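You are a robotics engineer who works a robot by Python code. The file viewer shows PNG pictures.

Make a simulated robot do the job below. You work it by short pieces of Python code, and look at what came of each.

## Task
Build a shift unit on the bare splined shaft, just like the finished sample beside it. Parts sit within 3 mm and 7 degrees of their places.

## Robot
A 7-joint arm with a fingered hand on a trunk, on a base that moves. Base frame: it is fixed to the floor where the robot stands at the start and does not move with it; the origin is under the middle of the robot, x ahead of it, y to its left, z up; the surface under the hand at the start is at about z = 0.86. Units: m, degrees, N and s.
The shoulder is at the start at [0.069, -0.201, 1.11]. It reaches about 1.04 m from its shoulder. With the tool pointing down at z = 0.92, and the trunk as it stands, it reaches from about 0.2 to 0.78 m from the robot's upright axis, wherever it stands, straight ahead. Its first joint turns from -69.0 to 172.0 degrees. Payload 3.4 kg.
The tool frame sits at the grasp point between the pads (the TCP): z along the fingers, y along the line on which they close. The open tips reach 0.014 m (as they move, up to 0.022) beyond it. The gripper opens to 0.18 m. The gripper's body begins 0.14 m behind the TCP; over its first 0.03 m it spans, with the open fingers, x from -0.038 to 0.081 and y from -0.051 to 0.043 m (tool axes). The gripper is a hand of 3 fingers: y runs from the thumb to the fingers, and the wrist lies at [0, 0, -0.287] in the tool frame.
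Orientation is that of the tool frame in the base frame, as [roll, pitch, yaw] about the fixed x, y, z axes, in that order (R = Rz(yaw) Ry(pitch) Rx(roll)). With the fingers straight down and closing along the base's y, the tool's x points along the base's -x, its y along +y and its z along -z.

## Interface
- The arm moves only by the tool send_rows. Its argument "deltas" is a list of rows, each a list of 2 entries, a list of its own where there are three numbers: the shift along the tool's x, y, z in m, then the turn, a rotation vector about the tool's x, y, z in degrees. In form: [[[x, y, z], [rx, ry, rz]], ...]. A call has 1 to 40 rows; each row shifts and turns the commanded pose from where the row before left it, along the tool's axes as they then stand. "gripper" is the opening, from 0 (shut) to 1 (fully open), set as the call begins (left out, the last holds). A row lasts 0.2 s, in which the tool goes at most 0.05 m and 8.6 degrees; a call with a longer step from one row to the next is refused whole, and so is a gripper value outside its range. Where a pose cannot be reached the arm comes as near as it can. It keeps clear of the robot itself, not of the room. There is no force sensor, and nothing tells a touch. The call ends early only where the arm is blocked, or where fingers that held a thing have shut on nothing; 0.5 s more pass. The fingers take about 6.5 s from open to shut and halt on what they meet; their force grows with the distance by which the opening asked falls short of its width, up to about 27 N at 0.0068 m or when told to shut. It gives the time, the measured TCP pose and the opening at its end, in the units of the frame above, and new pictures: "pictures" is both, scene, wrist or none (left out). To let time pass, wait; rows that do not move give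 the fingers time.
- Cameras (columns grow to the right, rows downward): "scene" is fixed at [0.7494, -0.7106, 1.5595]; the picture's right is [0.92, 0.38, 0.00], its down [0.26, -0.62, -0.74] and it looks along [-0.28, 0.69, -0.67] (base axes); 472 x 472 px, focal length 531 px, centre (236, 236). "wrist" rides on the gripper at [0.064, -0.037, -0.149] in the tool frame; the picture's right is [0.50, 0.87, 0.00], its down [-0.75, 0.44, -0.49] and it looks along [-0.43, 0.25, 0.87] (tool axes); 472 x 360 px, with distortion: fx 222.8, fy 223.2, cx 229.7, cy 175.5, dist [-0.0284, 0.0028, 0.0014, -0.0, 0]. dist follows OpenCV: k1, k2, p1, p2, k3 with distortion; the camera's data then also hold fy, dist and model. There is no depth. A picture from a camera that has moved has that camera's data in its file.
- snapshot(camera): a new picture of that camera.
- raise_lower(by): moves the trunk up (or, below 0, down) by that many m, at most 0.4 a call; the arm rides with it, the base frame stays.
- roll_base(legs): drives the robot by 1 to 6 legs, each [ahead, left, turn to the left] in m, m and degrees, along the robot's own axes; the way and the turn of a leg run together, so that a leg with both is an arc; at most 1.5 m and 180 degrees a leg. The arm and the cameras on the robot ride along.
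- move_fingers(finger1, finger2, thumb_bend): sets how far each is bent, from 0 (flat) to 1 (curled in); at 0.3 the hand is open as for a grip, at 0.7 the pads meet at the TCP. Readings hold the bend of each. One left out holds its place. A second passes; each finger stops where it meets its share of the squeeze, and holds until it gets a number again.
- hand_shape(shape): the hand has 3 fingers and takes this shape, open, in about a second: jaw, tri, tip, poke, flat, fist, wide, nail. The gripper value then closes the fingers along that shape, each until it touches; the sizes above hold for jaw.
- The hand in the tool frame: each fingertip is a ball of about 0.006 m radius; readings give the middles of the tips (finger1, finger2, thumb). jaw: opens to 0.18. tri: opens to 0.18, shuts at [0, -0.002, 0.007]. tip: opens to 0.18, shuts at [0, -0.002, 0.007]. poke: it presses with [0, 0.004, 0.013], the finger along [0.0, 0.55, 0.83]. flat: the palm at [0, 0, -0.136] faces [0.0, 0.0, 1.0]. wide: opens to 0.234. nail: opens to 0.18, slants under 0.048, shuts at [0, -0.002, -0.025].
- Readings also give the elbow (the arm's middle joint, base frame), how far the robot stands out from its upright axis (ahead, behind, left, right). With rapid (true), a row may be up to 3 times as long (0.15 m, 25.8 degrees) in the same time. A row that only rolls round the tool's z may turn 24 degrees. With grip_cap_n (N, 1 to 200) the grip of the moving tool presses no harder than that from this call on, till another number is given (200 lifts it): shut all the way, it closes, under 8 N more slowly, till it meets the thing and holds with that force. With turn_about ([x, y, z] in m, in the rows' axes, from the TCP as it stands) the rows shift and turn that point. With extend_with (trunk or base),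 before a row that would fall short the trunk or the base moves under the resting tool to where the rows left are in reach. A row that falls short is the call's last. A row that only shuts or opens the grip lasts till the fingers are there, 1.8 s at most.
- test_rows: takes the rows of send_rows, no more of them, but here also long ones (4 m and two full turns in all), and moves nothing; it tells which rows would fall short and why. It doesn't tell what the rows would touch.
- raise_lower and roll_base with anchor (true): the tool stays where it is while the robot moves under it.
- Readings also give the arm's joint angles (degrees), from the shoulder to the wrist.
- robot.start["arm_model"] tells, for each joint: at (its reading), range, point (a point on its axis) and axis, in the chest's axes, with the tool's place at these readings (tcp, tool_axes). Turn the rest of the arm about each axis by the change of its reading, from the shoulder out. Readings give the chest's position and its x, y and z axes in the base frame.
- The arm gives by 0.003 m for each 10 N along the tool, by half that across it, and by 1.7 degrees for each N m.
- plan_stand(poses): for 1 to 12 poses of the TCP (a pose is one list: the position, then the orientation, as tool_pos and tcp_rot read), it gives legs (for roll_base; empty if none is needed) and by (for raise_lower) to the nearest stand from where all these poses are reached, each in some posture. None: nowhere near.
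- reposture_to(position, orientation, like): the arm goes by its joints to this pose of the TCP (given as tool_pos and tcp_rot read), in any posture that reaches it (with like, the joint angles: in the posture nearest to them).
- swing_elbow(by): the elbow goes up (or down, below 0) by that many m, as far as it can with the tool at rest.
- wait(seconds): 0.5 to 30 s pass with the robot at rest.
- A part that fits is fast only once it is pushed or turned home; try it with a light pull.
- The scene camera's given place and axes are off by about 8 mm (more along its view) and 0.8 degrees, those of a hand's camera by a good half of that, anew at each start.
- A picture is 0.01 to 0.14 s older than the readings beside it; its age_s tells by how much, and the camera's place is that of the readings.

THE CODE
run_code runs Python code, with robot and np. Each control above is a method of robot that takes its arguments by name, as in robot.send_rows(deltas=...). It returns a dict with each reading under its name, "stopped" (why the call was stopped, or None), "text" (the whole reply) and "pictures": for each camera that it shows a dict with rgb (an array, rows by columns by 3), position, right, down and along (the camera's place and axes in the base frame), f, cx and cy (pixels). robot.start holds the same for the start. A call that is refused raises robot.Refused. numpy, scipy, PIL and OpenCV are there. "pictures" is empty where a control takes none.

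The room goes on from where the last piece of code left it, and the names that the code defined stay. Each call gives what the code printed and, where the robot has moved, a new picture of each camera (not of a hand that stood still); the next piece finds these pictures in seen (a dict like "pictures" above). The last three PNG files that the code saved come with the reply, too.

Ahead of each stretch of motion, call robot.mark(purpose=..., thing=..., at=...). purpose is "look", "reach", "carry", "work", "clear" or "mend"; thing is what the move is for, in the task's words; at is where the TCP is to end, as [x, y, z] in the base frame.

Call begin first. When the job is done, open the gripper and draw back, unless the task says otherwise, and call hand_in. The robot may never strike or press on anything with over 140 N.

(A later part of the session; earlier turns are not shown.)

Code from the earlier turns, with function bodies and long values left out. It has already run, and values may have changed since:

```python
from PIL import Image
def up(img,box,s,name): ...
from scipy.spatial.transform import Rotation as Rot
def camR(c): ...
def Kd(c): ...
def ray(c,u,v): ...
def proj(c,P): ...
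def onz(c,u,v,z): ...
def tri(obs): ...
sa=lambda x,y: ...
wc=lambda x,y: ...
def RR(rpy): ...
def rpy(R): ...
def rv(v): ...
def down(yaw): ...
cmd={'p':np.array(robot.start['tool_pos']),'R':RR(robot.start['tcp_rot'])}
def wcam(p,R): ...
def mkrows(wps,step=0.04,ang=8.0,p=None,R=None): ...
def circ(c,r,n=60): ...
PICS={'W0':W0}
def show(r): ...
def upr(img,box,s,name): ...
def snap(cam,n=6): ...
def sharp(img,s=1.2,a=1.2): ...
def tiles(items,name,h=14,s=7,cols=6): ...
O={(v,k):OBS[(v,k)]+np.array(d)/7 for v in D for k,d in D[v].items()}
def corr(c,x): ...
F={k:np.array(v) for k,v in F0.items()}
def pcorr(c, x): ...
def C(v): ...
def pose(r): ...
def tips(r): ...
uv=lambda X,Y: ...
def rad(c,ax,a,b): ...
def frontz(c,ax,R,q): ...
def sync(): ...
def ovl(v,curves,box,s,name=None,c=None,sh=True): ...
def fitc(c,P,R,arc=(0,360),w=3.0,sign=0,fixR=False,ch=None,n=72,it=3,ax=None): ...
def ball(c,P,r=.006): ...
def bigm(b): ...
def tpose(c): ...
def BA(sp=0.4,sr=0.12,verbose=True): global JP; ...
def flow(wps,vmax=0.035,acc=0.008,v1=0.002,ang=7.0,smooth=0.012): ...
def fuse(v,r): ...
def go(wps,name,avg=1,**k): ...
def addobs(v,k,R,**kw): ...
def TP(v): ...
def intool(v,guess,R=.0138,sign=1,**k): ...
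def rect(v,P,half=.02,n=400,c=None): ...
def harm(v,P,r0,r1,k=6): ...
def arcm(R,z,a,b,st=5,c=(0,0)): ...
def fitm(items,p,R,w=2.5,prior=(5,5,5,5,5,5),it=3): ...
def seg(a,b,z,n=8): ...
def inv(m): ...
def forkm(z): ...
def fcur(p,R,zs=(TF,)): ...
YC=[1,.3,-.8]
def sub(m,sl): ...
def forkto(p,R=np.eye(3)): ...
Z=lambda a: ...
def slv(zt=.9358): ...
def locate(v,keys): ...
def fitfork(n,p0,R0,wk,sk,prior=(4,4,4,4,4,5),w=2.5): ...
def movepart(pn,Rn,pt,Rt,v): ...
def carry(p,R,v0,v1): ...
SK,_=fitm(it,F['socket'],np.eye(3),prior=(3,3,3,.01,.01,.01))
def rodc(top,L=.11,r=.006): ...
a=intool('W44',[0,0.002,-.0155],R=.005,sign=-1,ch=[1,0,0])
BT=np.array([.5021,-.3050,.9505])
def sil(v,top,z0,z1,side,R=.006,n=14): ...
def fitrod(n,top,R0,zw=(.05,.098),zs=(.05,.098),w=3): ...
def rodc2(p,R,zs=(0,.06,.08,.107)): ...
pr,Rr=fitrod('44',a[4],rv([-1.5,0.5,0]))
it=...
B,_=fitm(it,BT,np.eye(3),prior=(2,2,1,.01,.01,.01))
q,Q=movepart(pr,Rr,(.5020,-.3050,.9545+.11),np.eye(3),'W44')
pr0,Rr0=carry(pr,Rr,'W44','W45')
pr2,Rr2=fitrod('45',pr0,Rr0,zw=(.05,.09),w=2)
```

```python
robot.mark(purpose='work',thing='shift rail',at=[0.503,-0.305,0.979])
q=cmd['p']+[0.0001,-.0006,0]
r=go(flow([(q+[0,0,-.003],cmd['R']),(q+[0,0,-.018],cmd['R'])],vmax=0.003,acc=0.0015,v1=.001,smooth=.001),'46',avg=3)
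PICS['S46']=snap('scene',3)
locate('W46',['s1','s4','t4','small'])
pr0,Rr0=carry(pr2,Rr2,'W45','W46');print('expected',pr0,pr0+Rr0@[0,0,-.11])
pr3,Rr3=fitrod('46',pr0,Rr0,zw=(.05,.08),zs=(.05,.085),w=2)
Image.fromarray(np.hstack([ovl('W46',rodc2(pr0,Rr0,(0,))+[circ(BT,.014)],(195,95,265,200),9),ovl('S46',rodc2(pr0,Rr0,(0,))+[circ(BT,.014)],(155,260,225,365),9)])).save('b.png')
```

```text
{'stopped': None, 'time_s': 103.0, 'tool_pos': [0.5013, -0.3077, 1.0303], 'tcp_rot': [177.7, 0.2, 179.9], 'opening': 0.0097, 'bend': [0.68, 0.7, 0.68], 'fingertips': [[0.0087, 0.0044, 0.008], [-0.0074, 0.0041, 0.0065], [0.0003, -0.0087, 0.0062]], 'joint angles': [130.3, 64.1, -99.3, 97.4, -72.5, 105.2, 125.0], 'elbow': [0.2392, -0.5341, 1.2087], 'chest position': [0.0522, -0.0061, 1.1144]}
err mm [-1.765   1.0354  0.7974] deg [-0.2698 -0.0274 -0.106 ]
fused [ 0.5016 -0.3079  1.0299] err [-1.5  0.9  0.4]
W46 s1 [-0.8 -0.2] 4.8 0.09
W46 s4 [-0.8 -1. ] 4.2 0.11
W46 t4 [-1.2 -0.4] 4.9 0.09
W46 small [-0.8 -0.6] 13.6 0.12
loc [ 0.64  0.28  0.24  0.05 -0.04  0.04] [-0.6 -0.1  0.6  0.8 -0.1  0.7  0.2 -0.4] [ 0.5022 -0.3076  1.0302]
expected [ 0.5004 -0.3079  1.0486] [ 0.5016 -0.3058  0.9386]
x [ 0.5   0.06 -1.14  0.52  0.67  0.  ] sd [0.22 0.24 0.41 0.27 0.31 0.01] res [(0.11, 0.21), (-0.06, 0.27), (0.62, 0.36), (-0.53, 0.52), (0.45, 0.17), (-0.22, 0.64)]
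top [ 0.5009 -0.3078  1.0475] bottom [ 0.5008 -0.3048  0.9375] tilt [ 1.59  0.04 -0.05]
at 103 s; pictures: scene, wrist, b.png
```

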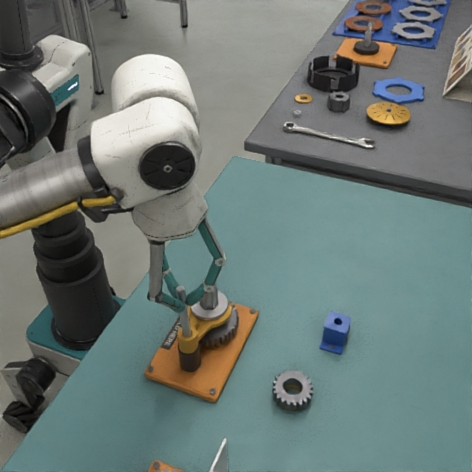

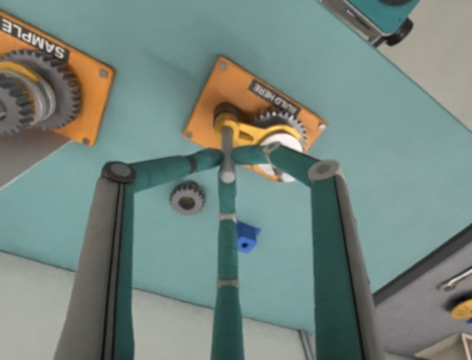

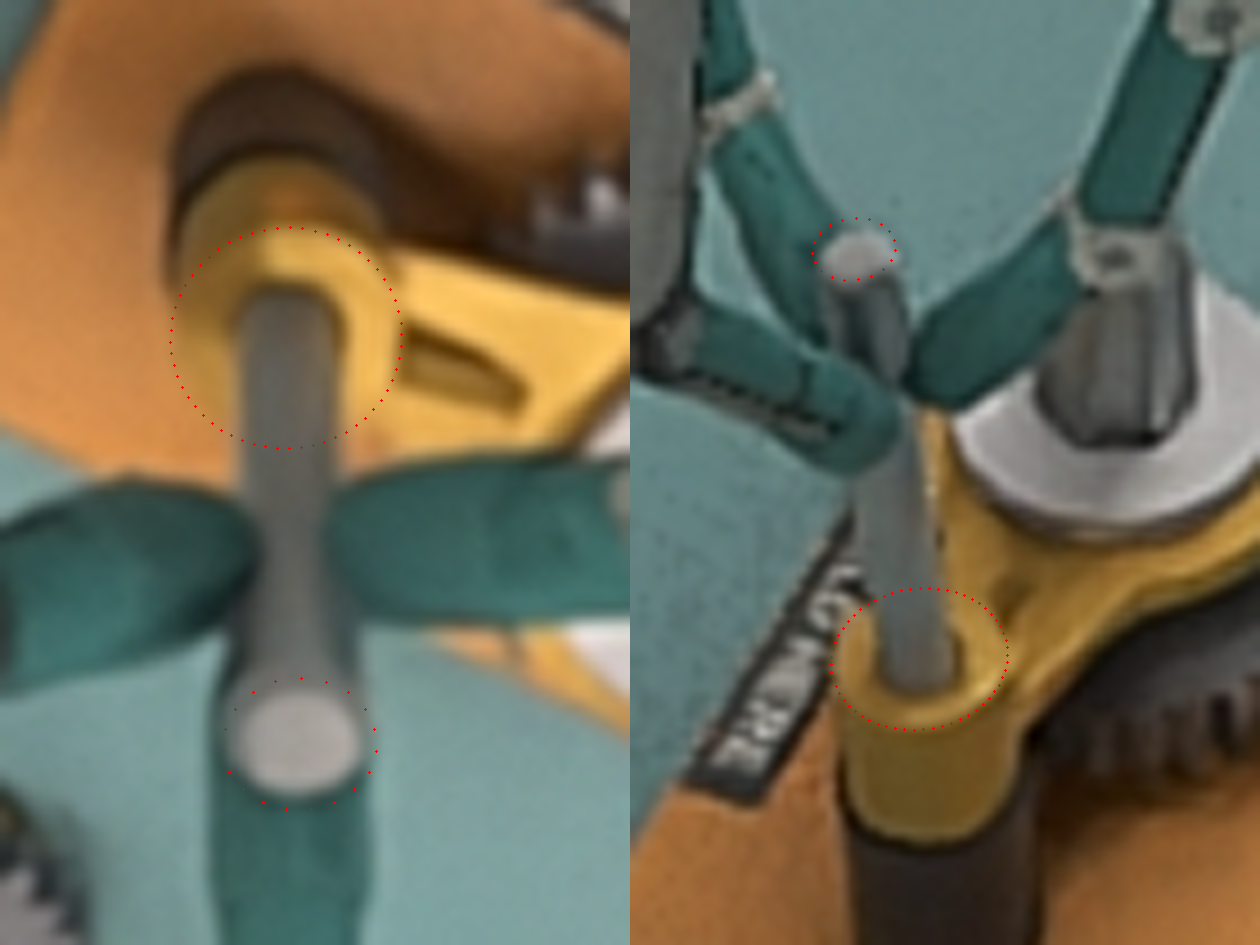

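```python
Q=rv([-1.3,0.2,0])@cmd['R'];q=cmd['p']+[0.0010,.0018,0]
r=go(flow([(q+[0,0,-.008],Q),(q+[0,0,-.026],Q)],vmax=0.0035,acc=0.0015,v1=.001,smooth=.001,ang=1),'47',avg=3)
PICS['S47']=snap('scene',3)
locate('W47',['s1','t4','small'])
def rodtop(n,g):
    p,_=fitm([('W'+n,arcm(.0048,0,0,340,20),-1,[1,0,0]),('S'+n,arcm(.005,0,0,340,20),-1,[1,0,0])],g,np.eye(3),prior=(4,4,4,.01,.01,.01),w=3)
    print('rail top',p,'above TCP',round((p[2]-TP('W'+n)[0][2])*1e3,1),'px',proj(C('W'+n),p)[0]);return p
rodtop('46',pr3)
t=rodtop('47',carry(pr3,Rr3,'W46','W47')[0])
Image.fromarray(np.hstack([ovl('W47',[circ(t,.006,20),circ(BT,.014)],(195,95,265,200),9),ovl('S47',[circ(t,.006,20),circ(BT,.014)],(155,265,225,370),9)])).save('b.png')
```

```text
{'stopped': None, 'time_s': 105.5, 'tool_pos': [0.5028, -0.3059, 1.0038], 'tcp_rot': [178.5, 0.1, -179.9], 'opening': 0.0096, 'bend': [0.69, 0.7, 0.68], 'fingertips': [[0.0092, 0.0053, 0.0057], [-0.0074, 0.0041, 0.0065], [0.0004, -0.0106, 0.0068]], 'joint angles': [128.1, 64.6, -99.9, 99.5, -74.3, 103.0, 125.8], 'elbow': [0.2422, -0.5322, 1.1978], 'chest position': [0.0522, -0.0061, 1.1145]}
err mm [-1.265   1.0354  0.2974] deg [ 0.2303 -0.1276  0.0934]
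fused [ 0.5032 -0.3059  1.0033] err [-0.9  1.  -0.2]
W47 s1 [-0.1 -0.1] 4.7 0.1
W47 t4 [0.1 0.1] 4.7 0.09
W47 small [-0.1  0.2] 13.6 0.14
loc [ 0.07 -0.01  0.03 -0.   -0.   -0.04] [ 0.2  0.4 -0.1 -0.2 -0.2 -0.1] [ 0.5032 -0.3059  1.0034]
x [ 0.1   0.08 -0.15 -0.    0.   -0.  ] sd [0.22 0.24 0.4  0.01 0.01 0.01] res [(0.09, 0.19), (-0.1, 0.26)]
rail top [ 0.501  -0.3078  1.0473] above TCP 17.1 px [228.0294 177.6115]
x [ 0.02 -0.61  0.76 -0.    0.   -0.  ] sd [0.27 0.23 0.52 0.01 0.01 0.01] res [(0.09, 0.17), (0.01, 0.51)]
rail top [ 0.502  -0.3065  1.0214] above TCP 18.1 px [227.2653 177.8015]
at 106 s; pictures: scene, wrist, b.png
```

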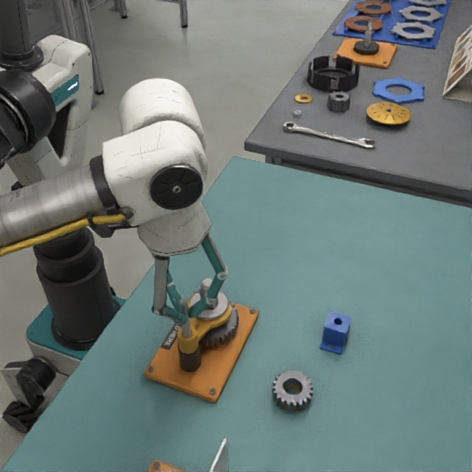

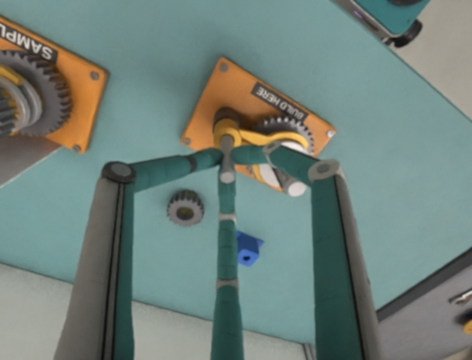

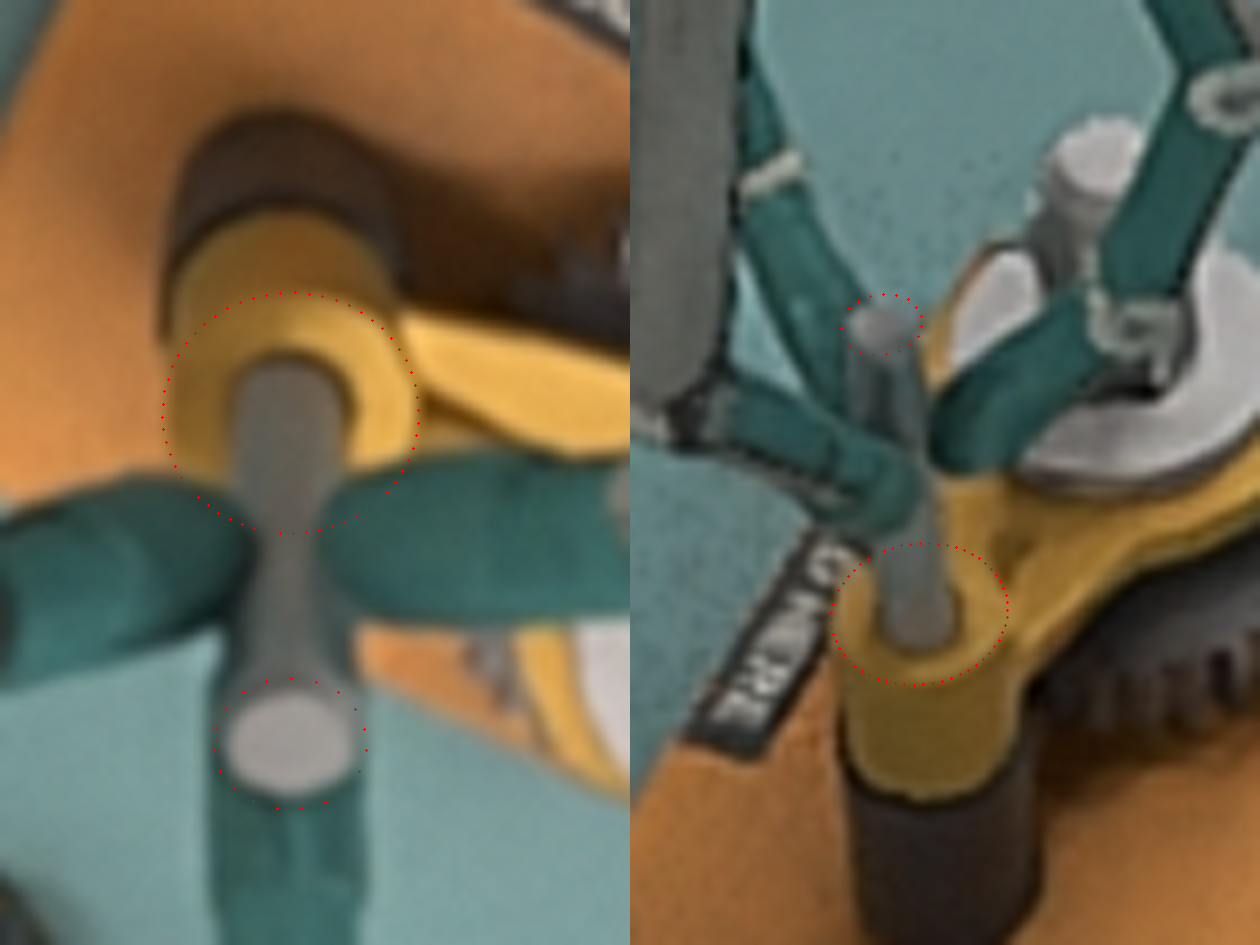

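```python
r=go(flow([(cmd['p']+[0,0.0005,-.0275],cmd['R'])],vmax=0.004,acc=0.002,v1=.0007),'48',avg=3)
PICS['S48']=snap('scene',3)
locate('W48',['s1','t4','small'])
t=rodtop('48',[.502,-.3055,.996]);print(F['trod'],F['tshaft'],F['shaft'])
Image.fromarray(np.hstack([ovl('W48',[circ(t,.006,20),circ(BT,.014)],(195,100,265,205),9),ovl('S48',[circ(t,.006,20),circ(BT,.014)],(155,270,225,375),9)])).save('b.png')
```

```text
{'stopped': None, 'time_s': 108.2, 'tool_pos': [0.503, -0.3053, 0.978], 'tcp_rot': [178.6, 0.1, -180.0], 'opening': 0.0096, 'bend': [0.69, 0.7, 0.68], 'fingertips': [[0.0092, 0.0053, 0.0057], [-0.0075, 0.0041, 0.0067], [0.0004, -0.0106, 0.0068]], 'joint angles': [126.6, 65.4, -101.7, 101.4, -75.6, 99.9, 126.2], 'elbow': [0.2383, -0.5383, 1.1952], 'chest position': [0.0527, -0.0058, 1.1155]}
err mm [-1.065   1.1354  1.9974] deg [ 0.1302 -0.1278 -0.0067]
fused [ 0.5032 -0.3046  0.9785] err [-0.9  1.8  2.5]
W48 s1 [ 0.2 -0.2] 4.7 0.1
W48 t4 [ 0.4 -0.2] 4.8 0.32
W48 small [0.6 0.3] 13.7 0.13
loc [-0.12  0.09 -0.19  0.01  0.03 -0.04] [ 0.3  0.2  0.1 -0.  -0.3 -0.5] [ 0.503  -0.3045  0.9783]
x [-0.17  0.53  0.89 -0.    0.   -0.  ] sd [0.3  0.27 0.53 0.01 0.01 0.01] res [(0.22, 0.28), (-0.27, 0.33)]
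rail top [ 0.5018 -0.305   0.9969] above TCP 18.6 px [227.37   178.2902]
[ 0.5818 -0.5943  0.9963] [ 0.5827 -0.5188  0.9808] [ 0.502  -0.2301  0.9821]
at 108 s; pictures: scene, wrist, b.png
```

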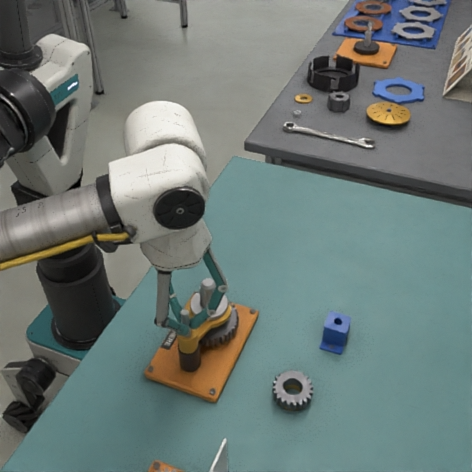

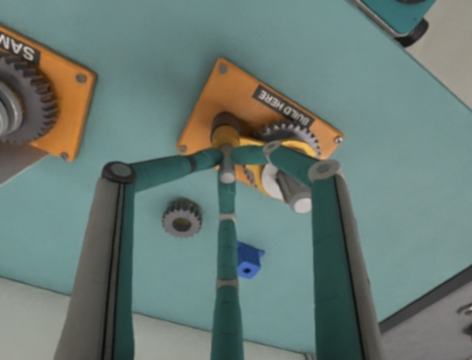

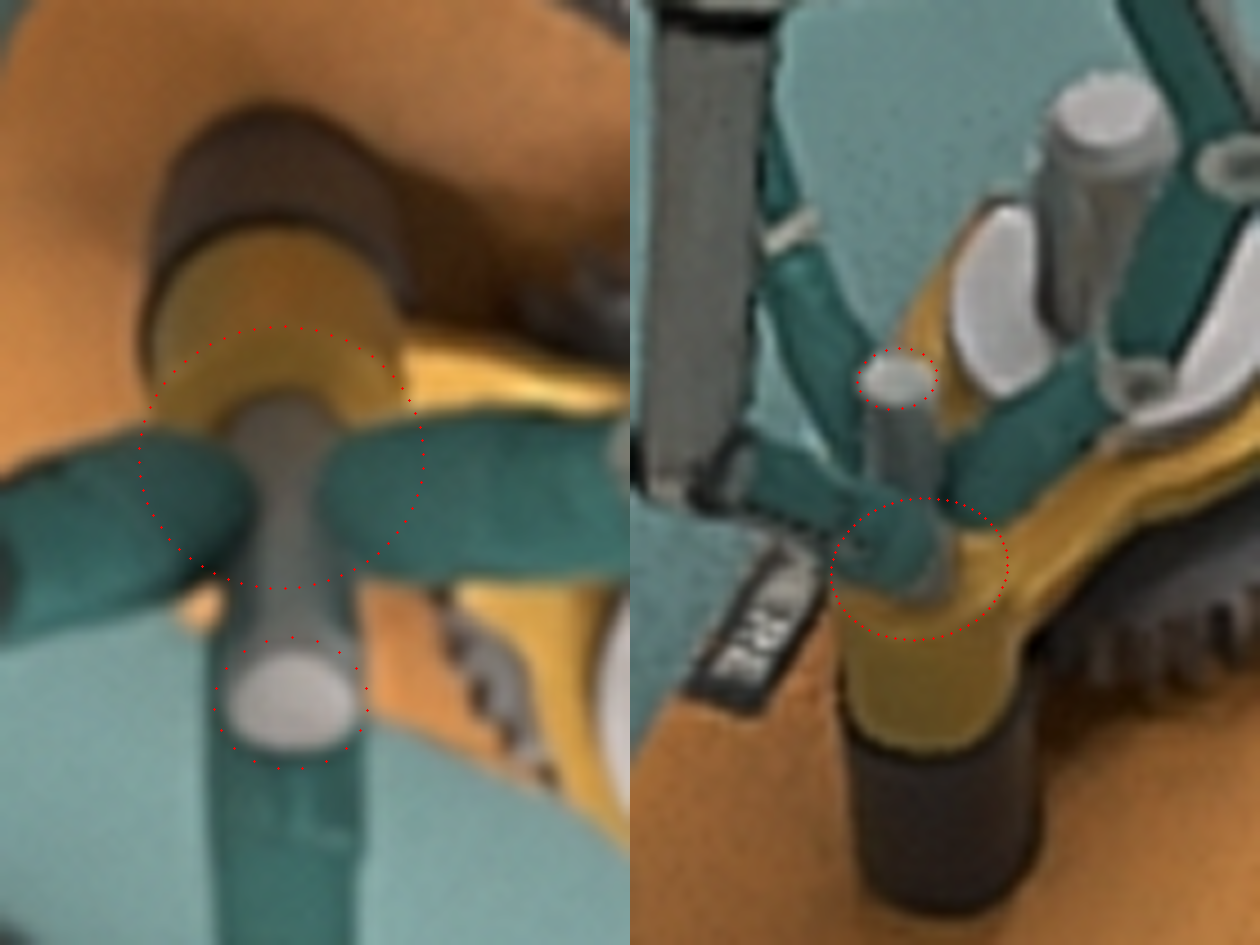

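```python
robot.mark(purpose='clear',thing='shift rail',at=[0.504,-0.306,1.025])
r=go([],'49',hold=1,gripper=0.16)
b=F['small']
robot.mark(purpose='reach',thing='small gear',at=[b[0],b[1],0.884])
w=flow([((0.5035,-0.3065,1.026),down(2)),((0.57,-0.30,1.025),down(15)),((0.648,-0.292,0.965),down(29)),((b[0],b[1]-.001,0.912),down(30))],vmax=0.028,acc=0.007,smooth=0.007)
print(np.array([x[0] for x in w[:7]]))
r=go(w,'50',gripper=0.44,grip_cap_n=200,avg=3)
print(intool('W50',[0,0,TP('W50')[0][2]-.886]))
locate('W50',['small'])
_=ovl('S50',[circ(t,.006,20),circ(BT,.014)],(160,270,250,380),9,'b.png')
```

```text
{'stopped': None, 'time_s': 109.6, 'tool_pos': [0.5011, -0.3046, 0.9756], 'tcp_rot': [178.5, -0.1, 180.0], 'opening': 0.0305, 'bend': [0.64, 0.64, 0.63], 'fingertips': [[0.019, 0.0102, 0.0074], [-0.0181, 0.0102, 0.0063], [-0.0002, -0.0206, 0.007]], 'joint angles': [126.4, 65.6, -101.7, 101.6, -75.6, 99.7, 126.3], 'elbow': [0.2385, -0.5368, 1.1933], 'chest position': [0.053, -0.0059, 1.1155]}
err mm [-2.965   1.8354 -0.4026] deg [ 0.2302  0.0722 -0.007 ]
fused [ 0.5019 -0.3045  0.976 ] err [-2.1  1.9 -0. ]
[[ 0.504  -0.3064  0.9809]
 [ 0.5039 -0.3065  0.9926]
 [ 0.5037 -0.3065  1.0113]
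 [ 0.5146 -0.3054  1.0257]
 [ 0.542  -0.3027  1.0254]
 [ 0.5691 -0.3001  1.0235]
 [ 0.5916 -0.2978  1.0084]]
{'stopped': None, 'time_s': 112.9, 'tool_pos': [0.6602, -0.2924, 0.9142], 'tcp_rot': [179.9, -0.1, -150.2], 'opening': 0.0791, 'bend': [0.53, 0.53, 0.52], 'fingertips': [[0.0397, 0.0232, 0.0075], [-0.0396, 0.0229, 0.0072], [-0.0004, -0.0461, 0.0065]], 'joint angles': [115.8, 46.8, -103.4, 71.6, -79.2, 92.3, 83.8], 'elbow': [0.3476, -0.4599, 1.187], 'chest position': [0.0532, -0.0065, 1.114]}
err mm [-0.0961 -0.5427  2.2   ] deg [ 0.0368  0.1365 -0.2001]
fused [ 0.6603 -0.2918  0.9139] err [-0.   0.1  1.9]
(array([ 0.32, -0.26, 27.88]), np.float64(13.76), 0.16, array([226.87, 152.4 ]), array([ 0.6601, -0.2922,  0.886 ]))
W50 small [-0.3 -1.4] 13.7 0.16
loc [ 0.14  0.99  0.31  0.01 -0.   -0.  ] [0.3 0.8] [ 0.6604 -0.2908  0.9142]
at 113 s; pictures: scene, wrist, b.png
```

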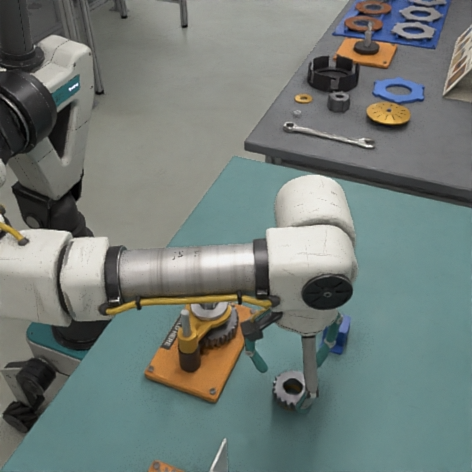

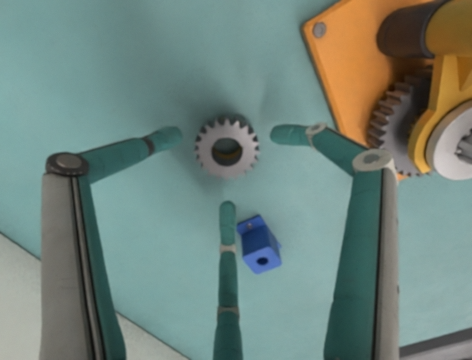

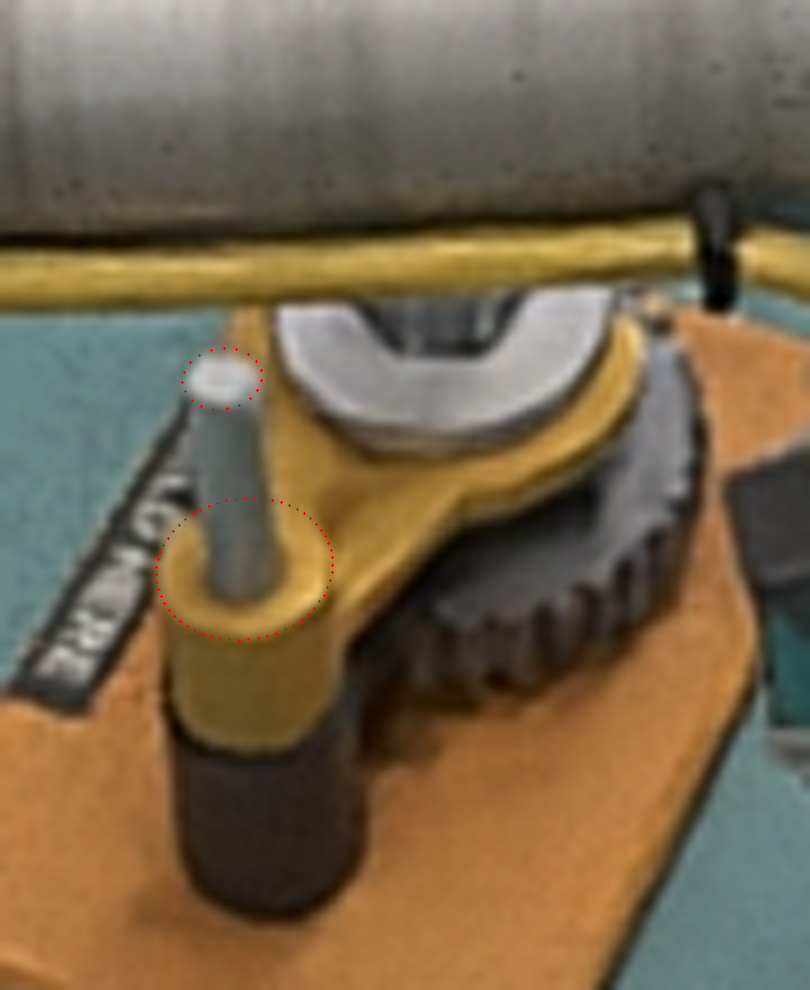

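```python
r=go(flow([(cmd['p']+[0,-0.0006,-.0305],down(30))],vmax=0.009,acc=0.004),'51',gripper=0.39)
zt=TP('W51')[0][2]-.886;print(intool('W51',[0,0,zt]))
r=go([],'52',hold=1,gripper=0.0,avg=2)
print(intool('W52',[0,0,zt]))
robot.mark(purpose='carry',thing='small gear',at=[0.502,-0.230,0.962])
r=go(flow([(cmd['p']+[-0.001,0,.02],down(30))],vmax=0.006,acc=0.003),'53',avg=2)
print(intool('W53',[0,0,zt]))
Image.fromarray(np.hstack([ovl(v,[],(175,110,280,215),4) for v in ('W51','W52','W53')])).save('a.png')
Image.fromarray(np.hstack([ovl(v,[],(250,335,335,425),5) for v in ('S51','S52','S53')])).save('b.png')
```

```text
{'stopped': None, 'time_s': 114.5, 'tool_pos': [0.6587, -0.2907, 0.8801], 'tcp_rot': [179.9, -0.1, -150.2], 'opening': 0.0699, 'bend': [0.54, 0.55, 0.54], 'fingertips': [[0.0358, 0.0216, 0.007], [-0.0356, 0.0206, 0.0068], [0.0005, -0.0409, 0.0062]], 'joint angles': [113.1, 47.4, -103.7, 72.7, -80.3, 89.4, 84.3], 'elbow': [0.346, -0.4619, 1.1711], 'chest position': [0.0531, -0.0065, 1.114]}
err mm [-1.5961  1.7573 -1.4   ] deg [ 0.0368  0.1365 -0.2001]
fused [ 0.6589 -0.2908  0.8807] err [-1.4  1.7 -0.8]
(array([ 0.56, -0.61, -5.35]), np.float64(13.8), 0.15, array([226.33, 169.72]), array([ 0.6588, -0.2916,  0.886 ]))
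{'stopped': None, 'time_s': 116.0, 'tool_pos': [0.6589, -0.2909, 0.8797], 'tcp_rot': [179.9, 0.0, -150.2], 'opening': 0.054, 'bend': [0.59, 0.59, 0.57], 'fingertips': [[0.0268, 0.0166, 0.0073], [-0.0273, 0.0164, 0.0068], [0.0005, -0.0316, 0.0062]], 'joint angles': [113.0, 47.4, -103.7, 72.7, -80.3, 89.4, 84.3], 'elbow': [0.346, -0.4619, 1.1711], 'chest position': [0.0533, -0.0066, 1.114]}
err mm [-1.3961  1.5573 -1.8   ] deg [ 0.0867  0.0498 -0.2   ]
fused [ 0.6591 -0.291   0.8803] err [-1.2  1.5 -1.2]
(array([ 0.04,  1.11, -5.34]), np.float64(13.88), 0.13, array([227.98, 171.23]), array([ 0.6585, -0.2901,  0.8856]))
{'stopped': None, 'time_s': 117.8, 'tool_pos': [0.6592, -0.291, 0.9022], 'tcp_rot': [179.9, 0.0, -150.2], 'opening': 0.0542, 'bend': [0.59, 0.59, 0.58], 'fingertips': [[0.0268, 0.0166, 0.0073], [-0.0273, 0.0164, 0.0068], [0.0005, -0.0316, 0.0062]], 'joint angles': [114.6, 47.2, -103.0, 72.3, -79.9, 91.5, 84.2], 'elbow': [0.3432, -0.462, 1.1804], 'chest position': [0.0536, -0.0067, 1.114]}
err mm [-0.0961  1.4573  0.7   ] deg [ 0.0867  0.0498 -0.2   ]
fused [ 0.6596 -0.291   0.9018] err [0.3 1.5 0.3]
(array([ 0.22,  1.06, -5.34]), np.float64(13.94), 0.14, array([228.03, 171.02]), array([ 0.6589, -0.2902,  0.9072]))
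at 118 s; pictures: scene, wrist, a.png, b.png
```

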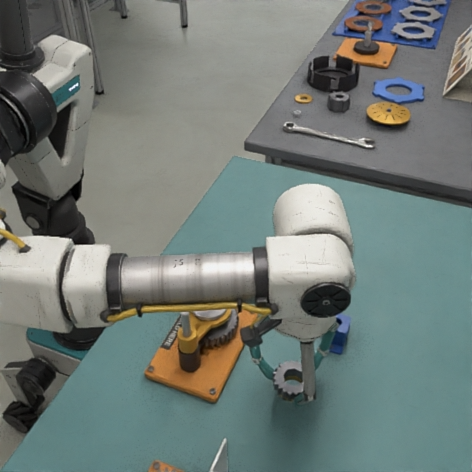

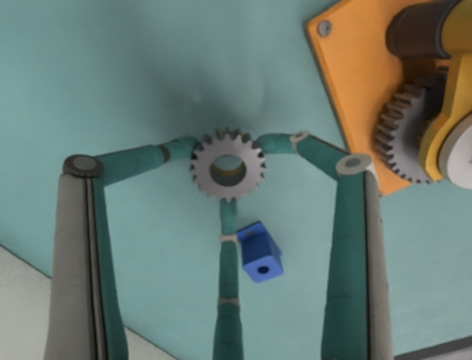

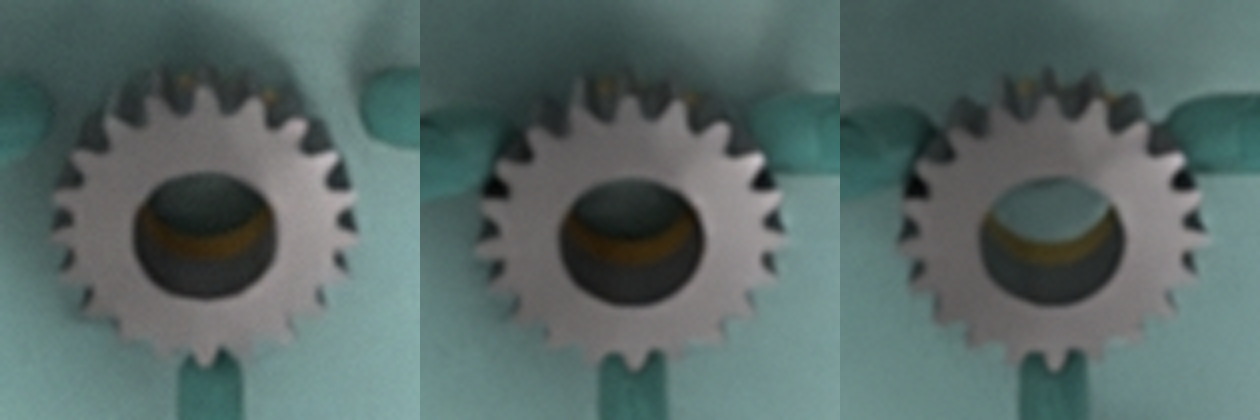

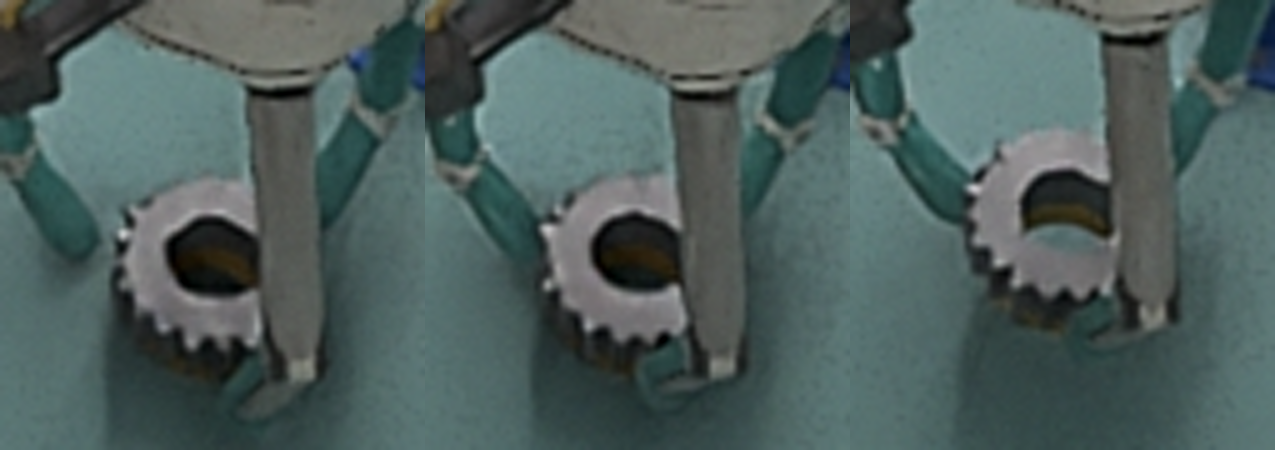

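```python
tgt=np.array([0.5032,-0.2320,1.009])
r=go(flow([((0.65,-0.285,0.955),down(30)),((0.60,-0.258,1.012),down(30)),((0.54,-0.238,1.022),down(30)),(tgt+[0.004,0,0.008],down(30)),(tgt,down(30))],vmax=0.016,acc=0.003,v1=0.001,smooth=0.008),'54',avg=4)
PICS['S54']=snap('scene',3)
locate('W54',['s1','s2'])
a=intool('W54',[0,0.001,zt]);print(a)
b2=intool('W54',[0,0.001,zt+.028],sign=0,arc=(15,105),fixR=True,w=1.5);print(b2)
print(intool('W53',[0,0.001,zt+.028],sign=-1,ch=[0,0,1],arc=(15,105),fixR=True,w=1.5),intool('W51',[0,0.0,zt+.028],sign=-1,ch=[-1,0,1],arc=(15,105),fixR=True,w=1.5))
g=a[4]
_=ovl('W54',[circ(g,.014),circ(F['shaft'],.0081,20),circ(t,.005,20)],(150,40,310,215),6,'a.png')
_=ovl('S54',[circ(g,.014),circ(g,.029)],(160,220,260,340),8,'b.png')
```

```text
{'stopped': None, 'time_s': 122.3, 'tool_pos': [0.5011, -0.2315, 1.0096], 'tcp_rot': [179.9, -0.1, -150.2], 'opening': 0.0542, 'bend': [0.59, 0.59, 0.58], 'fingertips': [[0.0268, 0.0166, 0.0073], [-0.0273, 0.0164, 0.0068], [0.0005, -0.0316, 0.0062]], 'joint angles': [127.7, 55.8, -98.2, 101.7, -71.6, 101.6, 106.8], 'elbow': [0.2879, -0.5025, 1.2177], 'chest position': [0.0537, -0.006, 1.11]}
err mm [-2.1  0.5  0.6] deg [ 0.0368  0.1365 -0.2001]
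fused [ 0.5013 -0.2307  1.0095] err [-1.9  1.3  0.5]
W54 s1 [-0.   0.2] 4.8 0.11
W54 s2 [-0.3  0.2] 4.5 0.12
loc [ 0.08 -0.14  0.12 -0.02 -0.01  0.01] [ 0.2 -0.2 -0.4  0.2] [ 0.5014 -0.2308  1.0096]
(array([-0.26,  1.15, -5.35]), np.float64(13.62), 0.49, array([227.83, 171.55]), array([ 0.501 , -0.2297,  1.015 ]))
(array([-1.23,  1.  , 22.65]), 13.8, 0.27, array([227.22, 156.91]), array([ 0.5019, -0.2293,  0.987 ]))
(array([-1.04,  1.12, 22.65]), 13.8, 0.11, array([227.46, 156.79]), array([ 0.6599, -0.2894,  0.8792])) (array([-0.45, -0.42, 22.65]), 13.8, 0.17, array([226.23, 155.47]), array([ 0.6595, -0.2909,  0.858 ]))
at 122 s; pictures: scene, wrist, a.png, b.png
```

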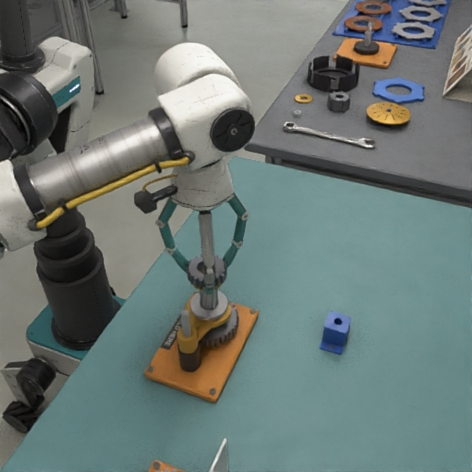

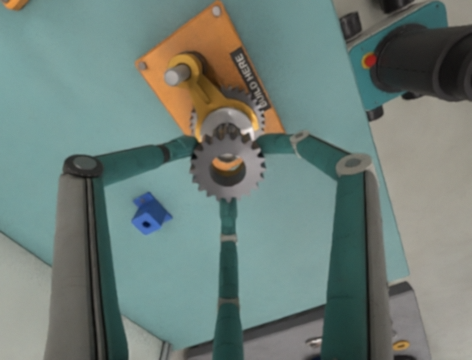

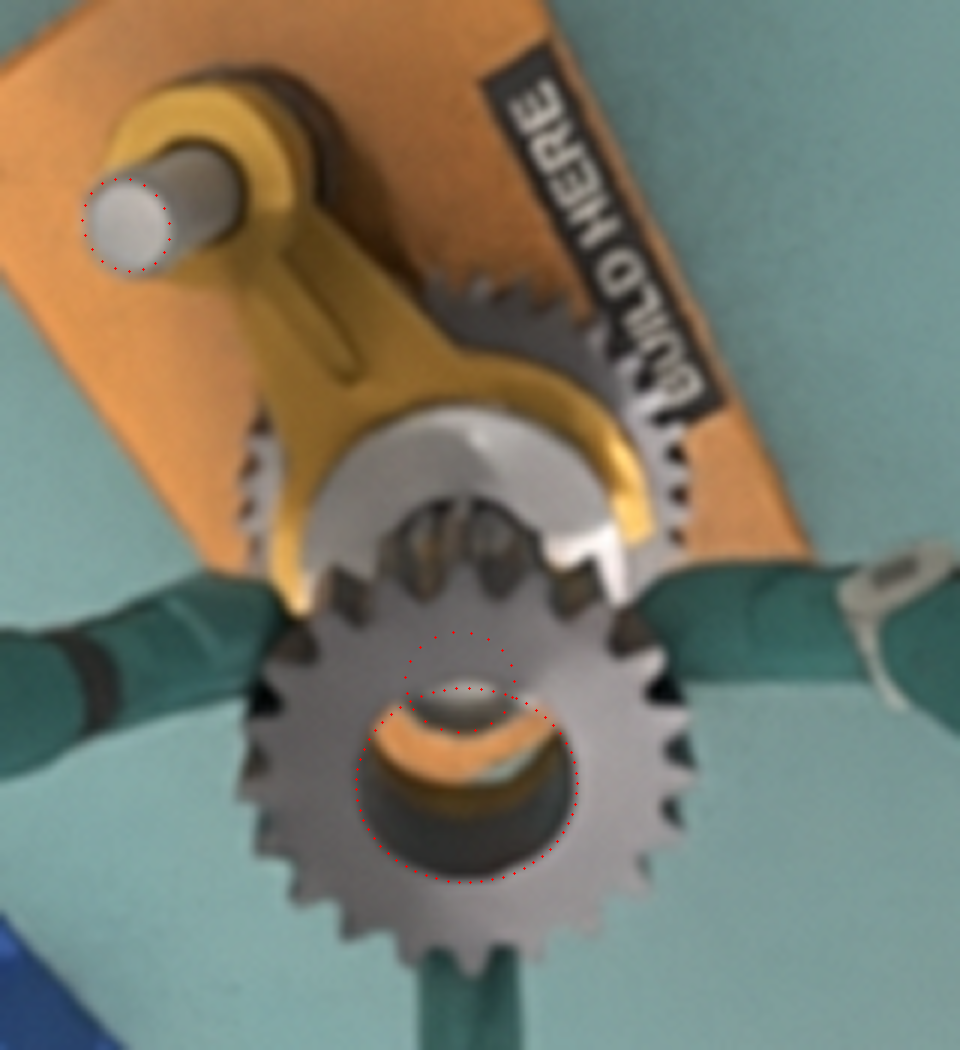

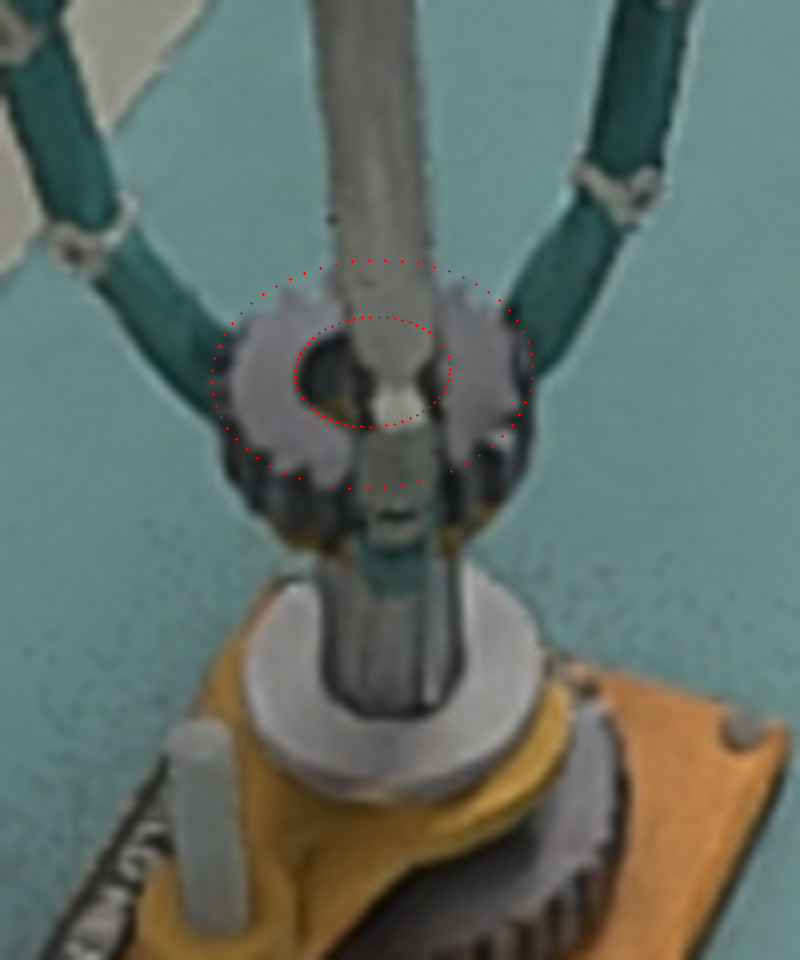

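```python
q=cmd['p']+[0.0009,-0.0006,0]
r=go(flow([(q+[0,0,-.004],down(30)),(q+[0,0,-.026],down(30))],vmax=0.004,acc=0.002,smooth=.002),'55',avg=2)
a=intool('W55',[0,0.001,zt]);print(a)
locate('W55',['s1','s2','shaft'])
ok=np.abs(a[3]-[228,171.1]).max()<1.6 and abs(TP('W55')[0][2]-cmd['p'][2])<.003
print(ok)
if ok:
    r=go(flow([(cmd['p']+[0,0,0.9575-TP('W55')[0][2]],down(30))],vmax=0.005,acc=0.002,v1=.0008),'56',avg=2)
    locate('W56',['s2','shaft']);print(intool('W56',[0,0.001,zt],arc=(160,320),fixR=True))
n='56' if ok else '55'
_=ovl('W'+n,[],(150,70,310,225),6,'a.png')
_=ovl('S'+n,[circ([.502,-.2301,.9638],.029)],(160,250,260,370),8,'b.png')
```

```text
{'stopped': None, 'time_s': 124.4, 'tool_pos': [0.5023, -0.2304, 0.9826], 'tcp_rot': [179.9, -0.1, -150.2], 'opening': 0.0542, 'bend': [0.59, 0.59, 0.58], 'fingertips': [[0.0268, 0.0166, 0.0073], [-0.0273, 0.0164, 0.0068], [0.0005, -0.0316, 0.0062]], 'joint angles': [125.3, 56.6, -99.5, 103.3, -73.5, 98.8, 106.9], 'elbow': [0.2824, -0.505, 1.2093], 'chest position': [0.0531, -0.0053, 1.1149]}
err mm [-1.8  2.2 -0.4] deg [ 0.0368  0.1365 -0.2001]
fused [ 0.5024 -0.2304  0.9831] err [-1.7  2.2  0.1]
(array([ 0.18,  0.98, -5.35]), np.float64(13.82), 0.16, array([227.91, 171.01]), array([ 0.5018, -0.2297,  0.9884]))
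W55 s1 [0.  0.8] 4.8 0.17
W55 s2 [-0.3  0.9] 4.6 0.18
W55 shaft [-0.4  0.7] 8.3 0.08
loc [ 0.21 -0.72  0.19 -0.04  0.02 -0.02] [ 0.3 -0.3 -0.4 -0.1 -0.5  0.1] [ 0.5026 -0.2311  0.9833]
True
{'stopped': None, 'time_s': 126.3, 'tool_pos': [0.5033, -0.2318, 0.957], 'tcp_rot': [179.8, -0.1, -150.2], 'opening': 0.0536, 'bend': [0.59, 0.59, 0.58], 'fingertips': [[0.0282, 0.0174, 0.0078], [-0.0267, 0.0164, 0.0051], [0.0005, -0.0316, 0.0062]], 'joint angles': [122.9, 57.4, -100.1, 104.7, -75.3, 96.5, 107.1], 'elbow': [0.2898, -0.5075, 1.1997], 'chest position': [0.0527, -0.005, 1.115]}
err mm [-0.8     0.8    -0.2333] deg [ 0.1235  0.1864 -0.2002]
fused [ 0.5029 -0.2314  0.9574] err [-1.2  1.2  0.2]
W56 s2 [-0.2 -0.6] 4.6 0.1
W56 shaft [ 0.  -0.4] 8.1 0.25
loc [ 0.03  0.42 -0.02  0.02 -0.01  0.03] [ 0.   0.4  0.1 -0.1] [ 0.5029 -0.231   0.9574]
(array([ 1.13,  0.51, -5.35]), 13.8, 0.32, array([227.98, 169.78]), array([ 0.5017, -0.2311,  0.9627]))
at 126 s; pictures: scene, wrist, a.png, b.png
```

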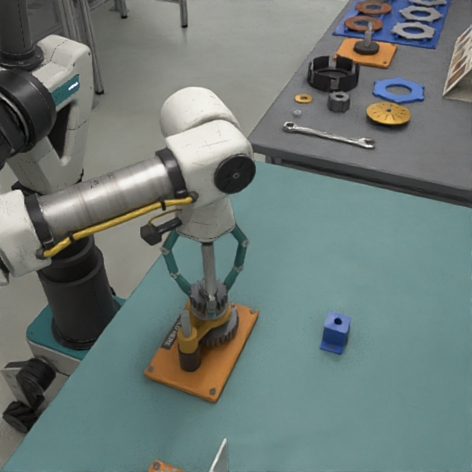

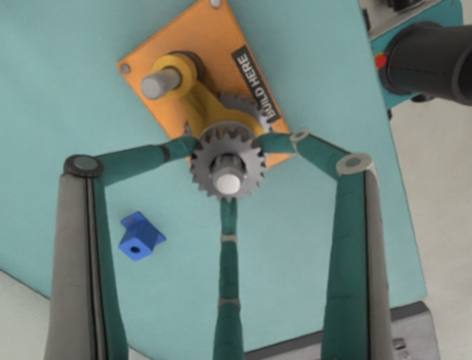

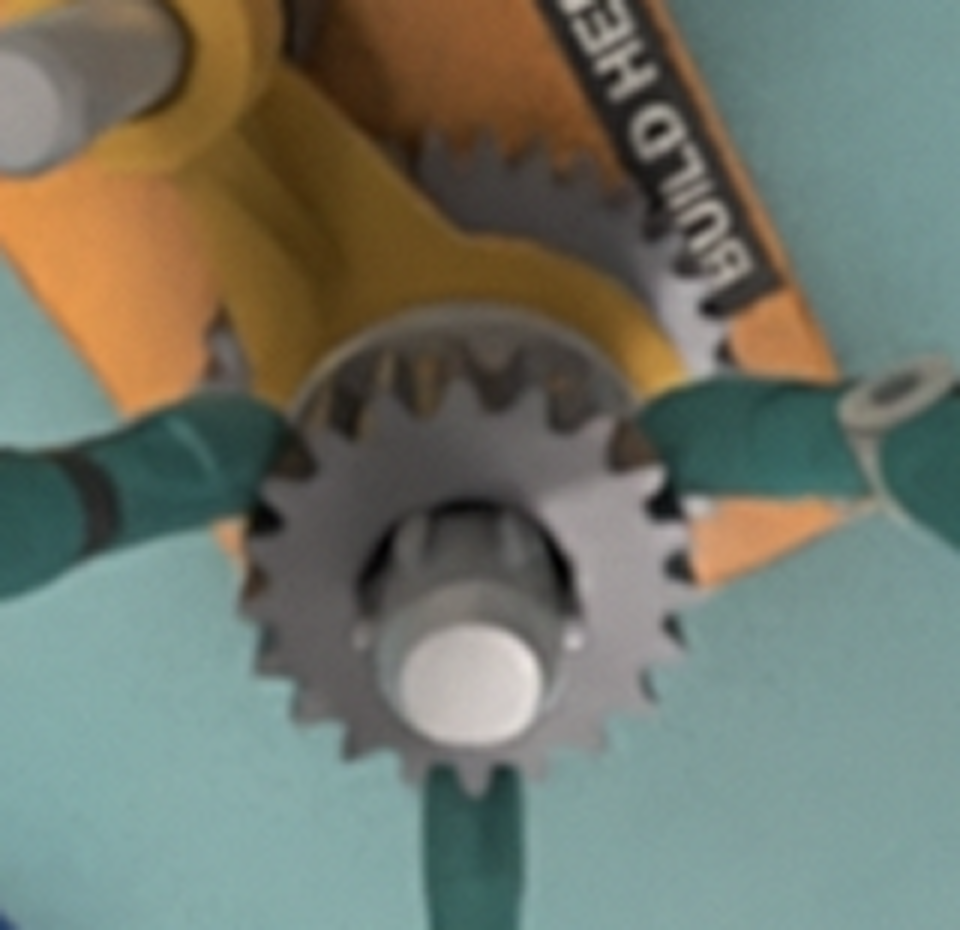

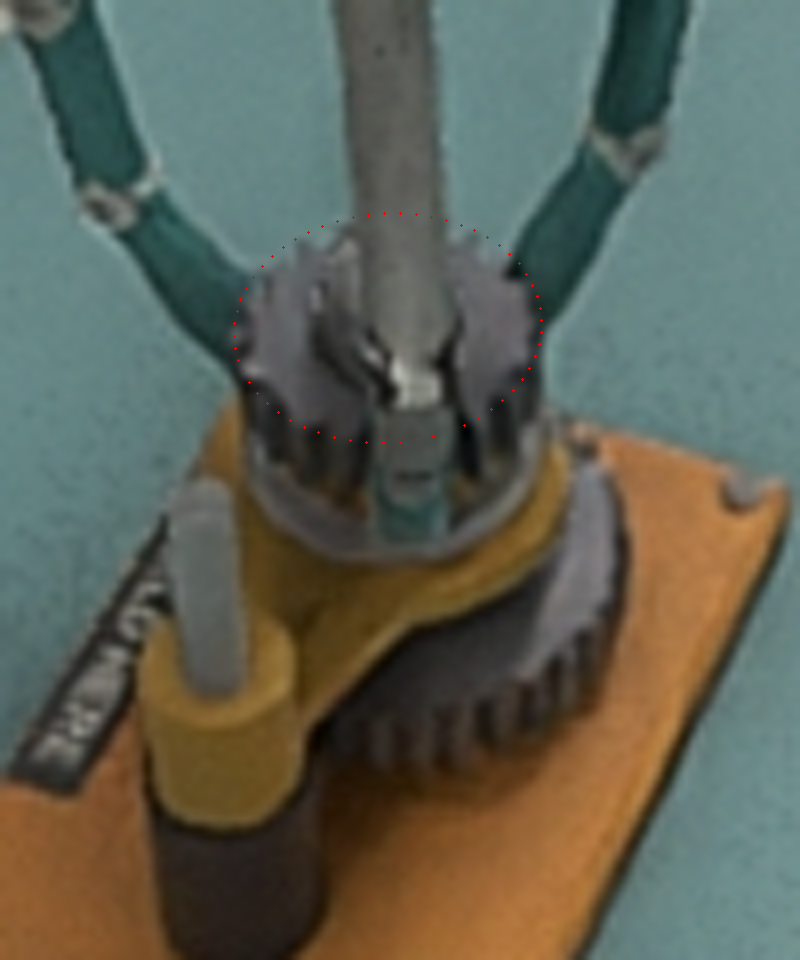

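```python
robot.mark(purpose='clear',thing='small gear',at=[0.42,-0.28,1.06])
r=go([],'57',hold=1,gripper=0.42,avg=2)
r=go(flow([((0.503,-0.231,1.03),down(28)),((0.46,-0.25,1.055),down(12)),((0.42,-0.28,1.06),down(0))],vmax=0.028,acc=0.007,smooth=0.008),'58',gripper=0.6,avg=4)
PICS['S58']=snap('scene',3)
locate('W58',['s1','s4','shaft'])
def unit(ax,rl): 
    return [circ([*ax[:2],z],r_,36) for z,r_ in ((.9638,.029),(.9358,.029),(.903,.0455))]+[circ([*rl[:2],.951],.014,24),circ([*rl[:2],.9963],.005,12)]
U=unit(F['shaft'],SK)
A=ovl('W58',[],(170,110,300,240),7)[::-1,::-1];B_=ovl('W58',U,(170,110,300,240),7)[::-1,::-1]
Image.fromarray(np.hstack([A,B_])).save('a.png')
Image.fromarray(np.hstack([ovl('S58',[],(165,270,250,380),7),ovl('S58',U,(165,270,250,380),7)])).save('b.png')
Image.fromarray(ovl('W1',unit(F['tshaft'],F['trod']),(150,95,290,235),6)[::-1,::-1]).save('c.png')
_=rodtop('58',t)
```

```text
{'stopped': None, 'time_s': 127.5, 'tool_pos': [0.5034, -0.2319, 0.9578], 'tcp_rot': [179.9, 0.0, -150.2], 'opening': 0.0751, 'bend': [0.53, 0.53, 0.54], 'fingertips': [[0.0379, 0.0222, 0.0078], [-0.038, 0.0221, 0.0072], [-0.0004, -0.044, 0.0062]], 'joint angles': [122.9, 57.3, -100.1, 104.6, -75.4, 96.4, 107.1], 'elbow': [0.2839, -0.5039, 1.2016], 'chest position': [0.0529, -0.0052, 1.115]}
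err mm [-0.7     0.7     0.5667] deg [ 0.0867  0.0498 -0.2   ]
fused [ 0.5033 -0.2316  0.9576] err [-0.8  1.   0.4]
{'stopped': None, 'time_s': 130.1, 'tool_pos': [0.4191, -0.2788, 1.0599], 'tcp_rot': [179.8, 0.1, -179.9], 'opening': 0.1064, 'bend': [0.46, 0.46, 0.46], 'fingertips': [[0.0515, 0.03, 0.0067], [-0.0525, 0.0298, 0.0069], [-0.0006, -0.0603, 0.0064]], 'joint angles': [136.0, 66.3, -96.8, 110.2, -66.4, 109.6, 137.0], 'elbow': [0.2183, -0.542, 1.2179], 'chest position': [0.0511, -0.0057, 1.114]}
err mm [-0.9  1.2 -0.1] deg [ 0.2001 -0.0998  0.1002]
fused [ 0.42   -0.2788  1.0603] err [0.  1.2 0.3]
W58 s1 [0.5 0.2] 4.7 0.16
W58 s4 [ 0.2 -0. ] 4.0 0.09
W58 shaft [0.6 0.3] 8.1 0.2
loc [-0.25 -0.1  -0.15 -0.    0.02 -0.01] [-0.1 -0.3  0.1  0.4  0.  -0.6] [ 0.4198 -0.2789  1.0602]
x [-0.13  0.02 -0.65 -0.   -0.    0.  ] sd [0.27 0.26 0.39 0.01 0.01 0.01] res [(-0.05, 0.2), (-0.09, 0.25)]
rail top [ 0.5017 -0.305   0.9962] above TCP -63.9 px [172.8065 186.4888]
at 130 s; pictures: scene, wrist, a.png, b.png, c.png
```

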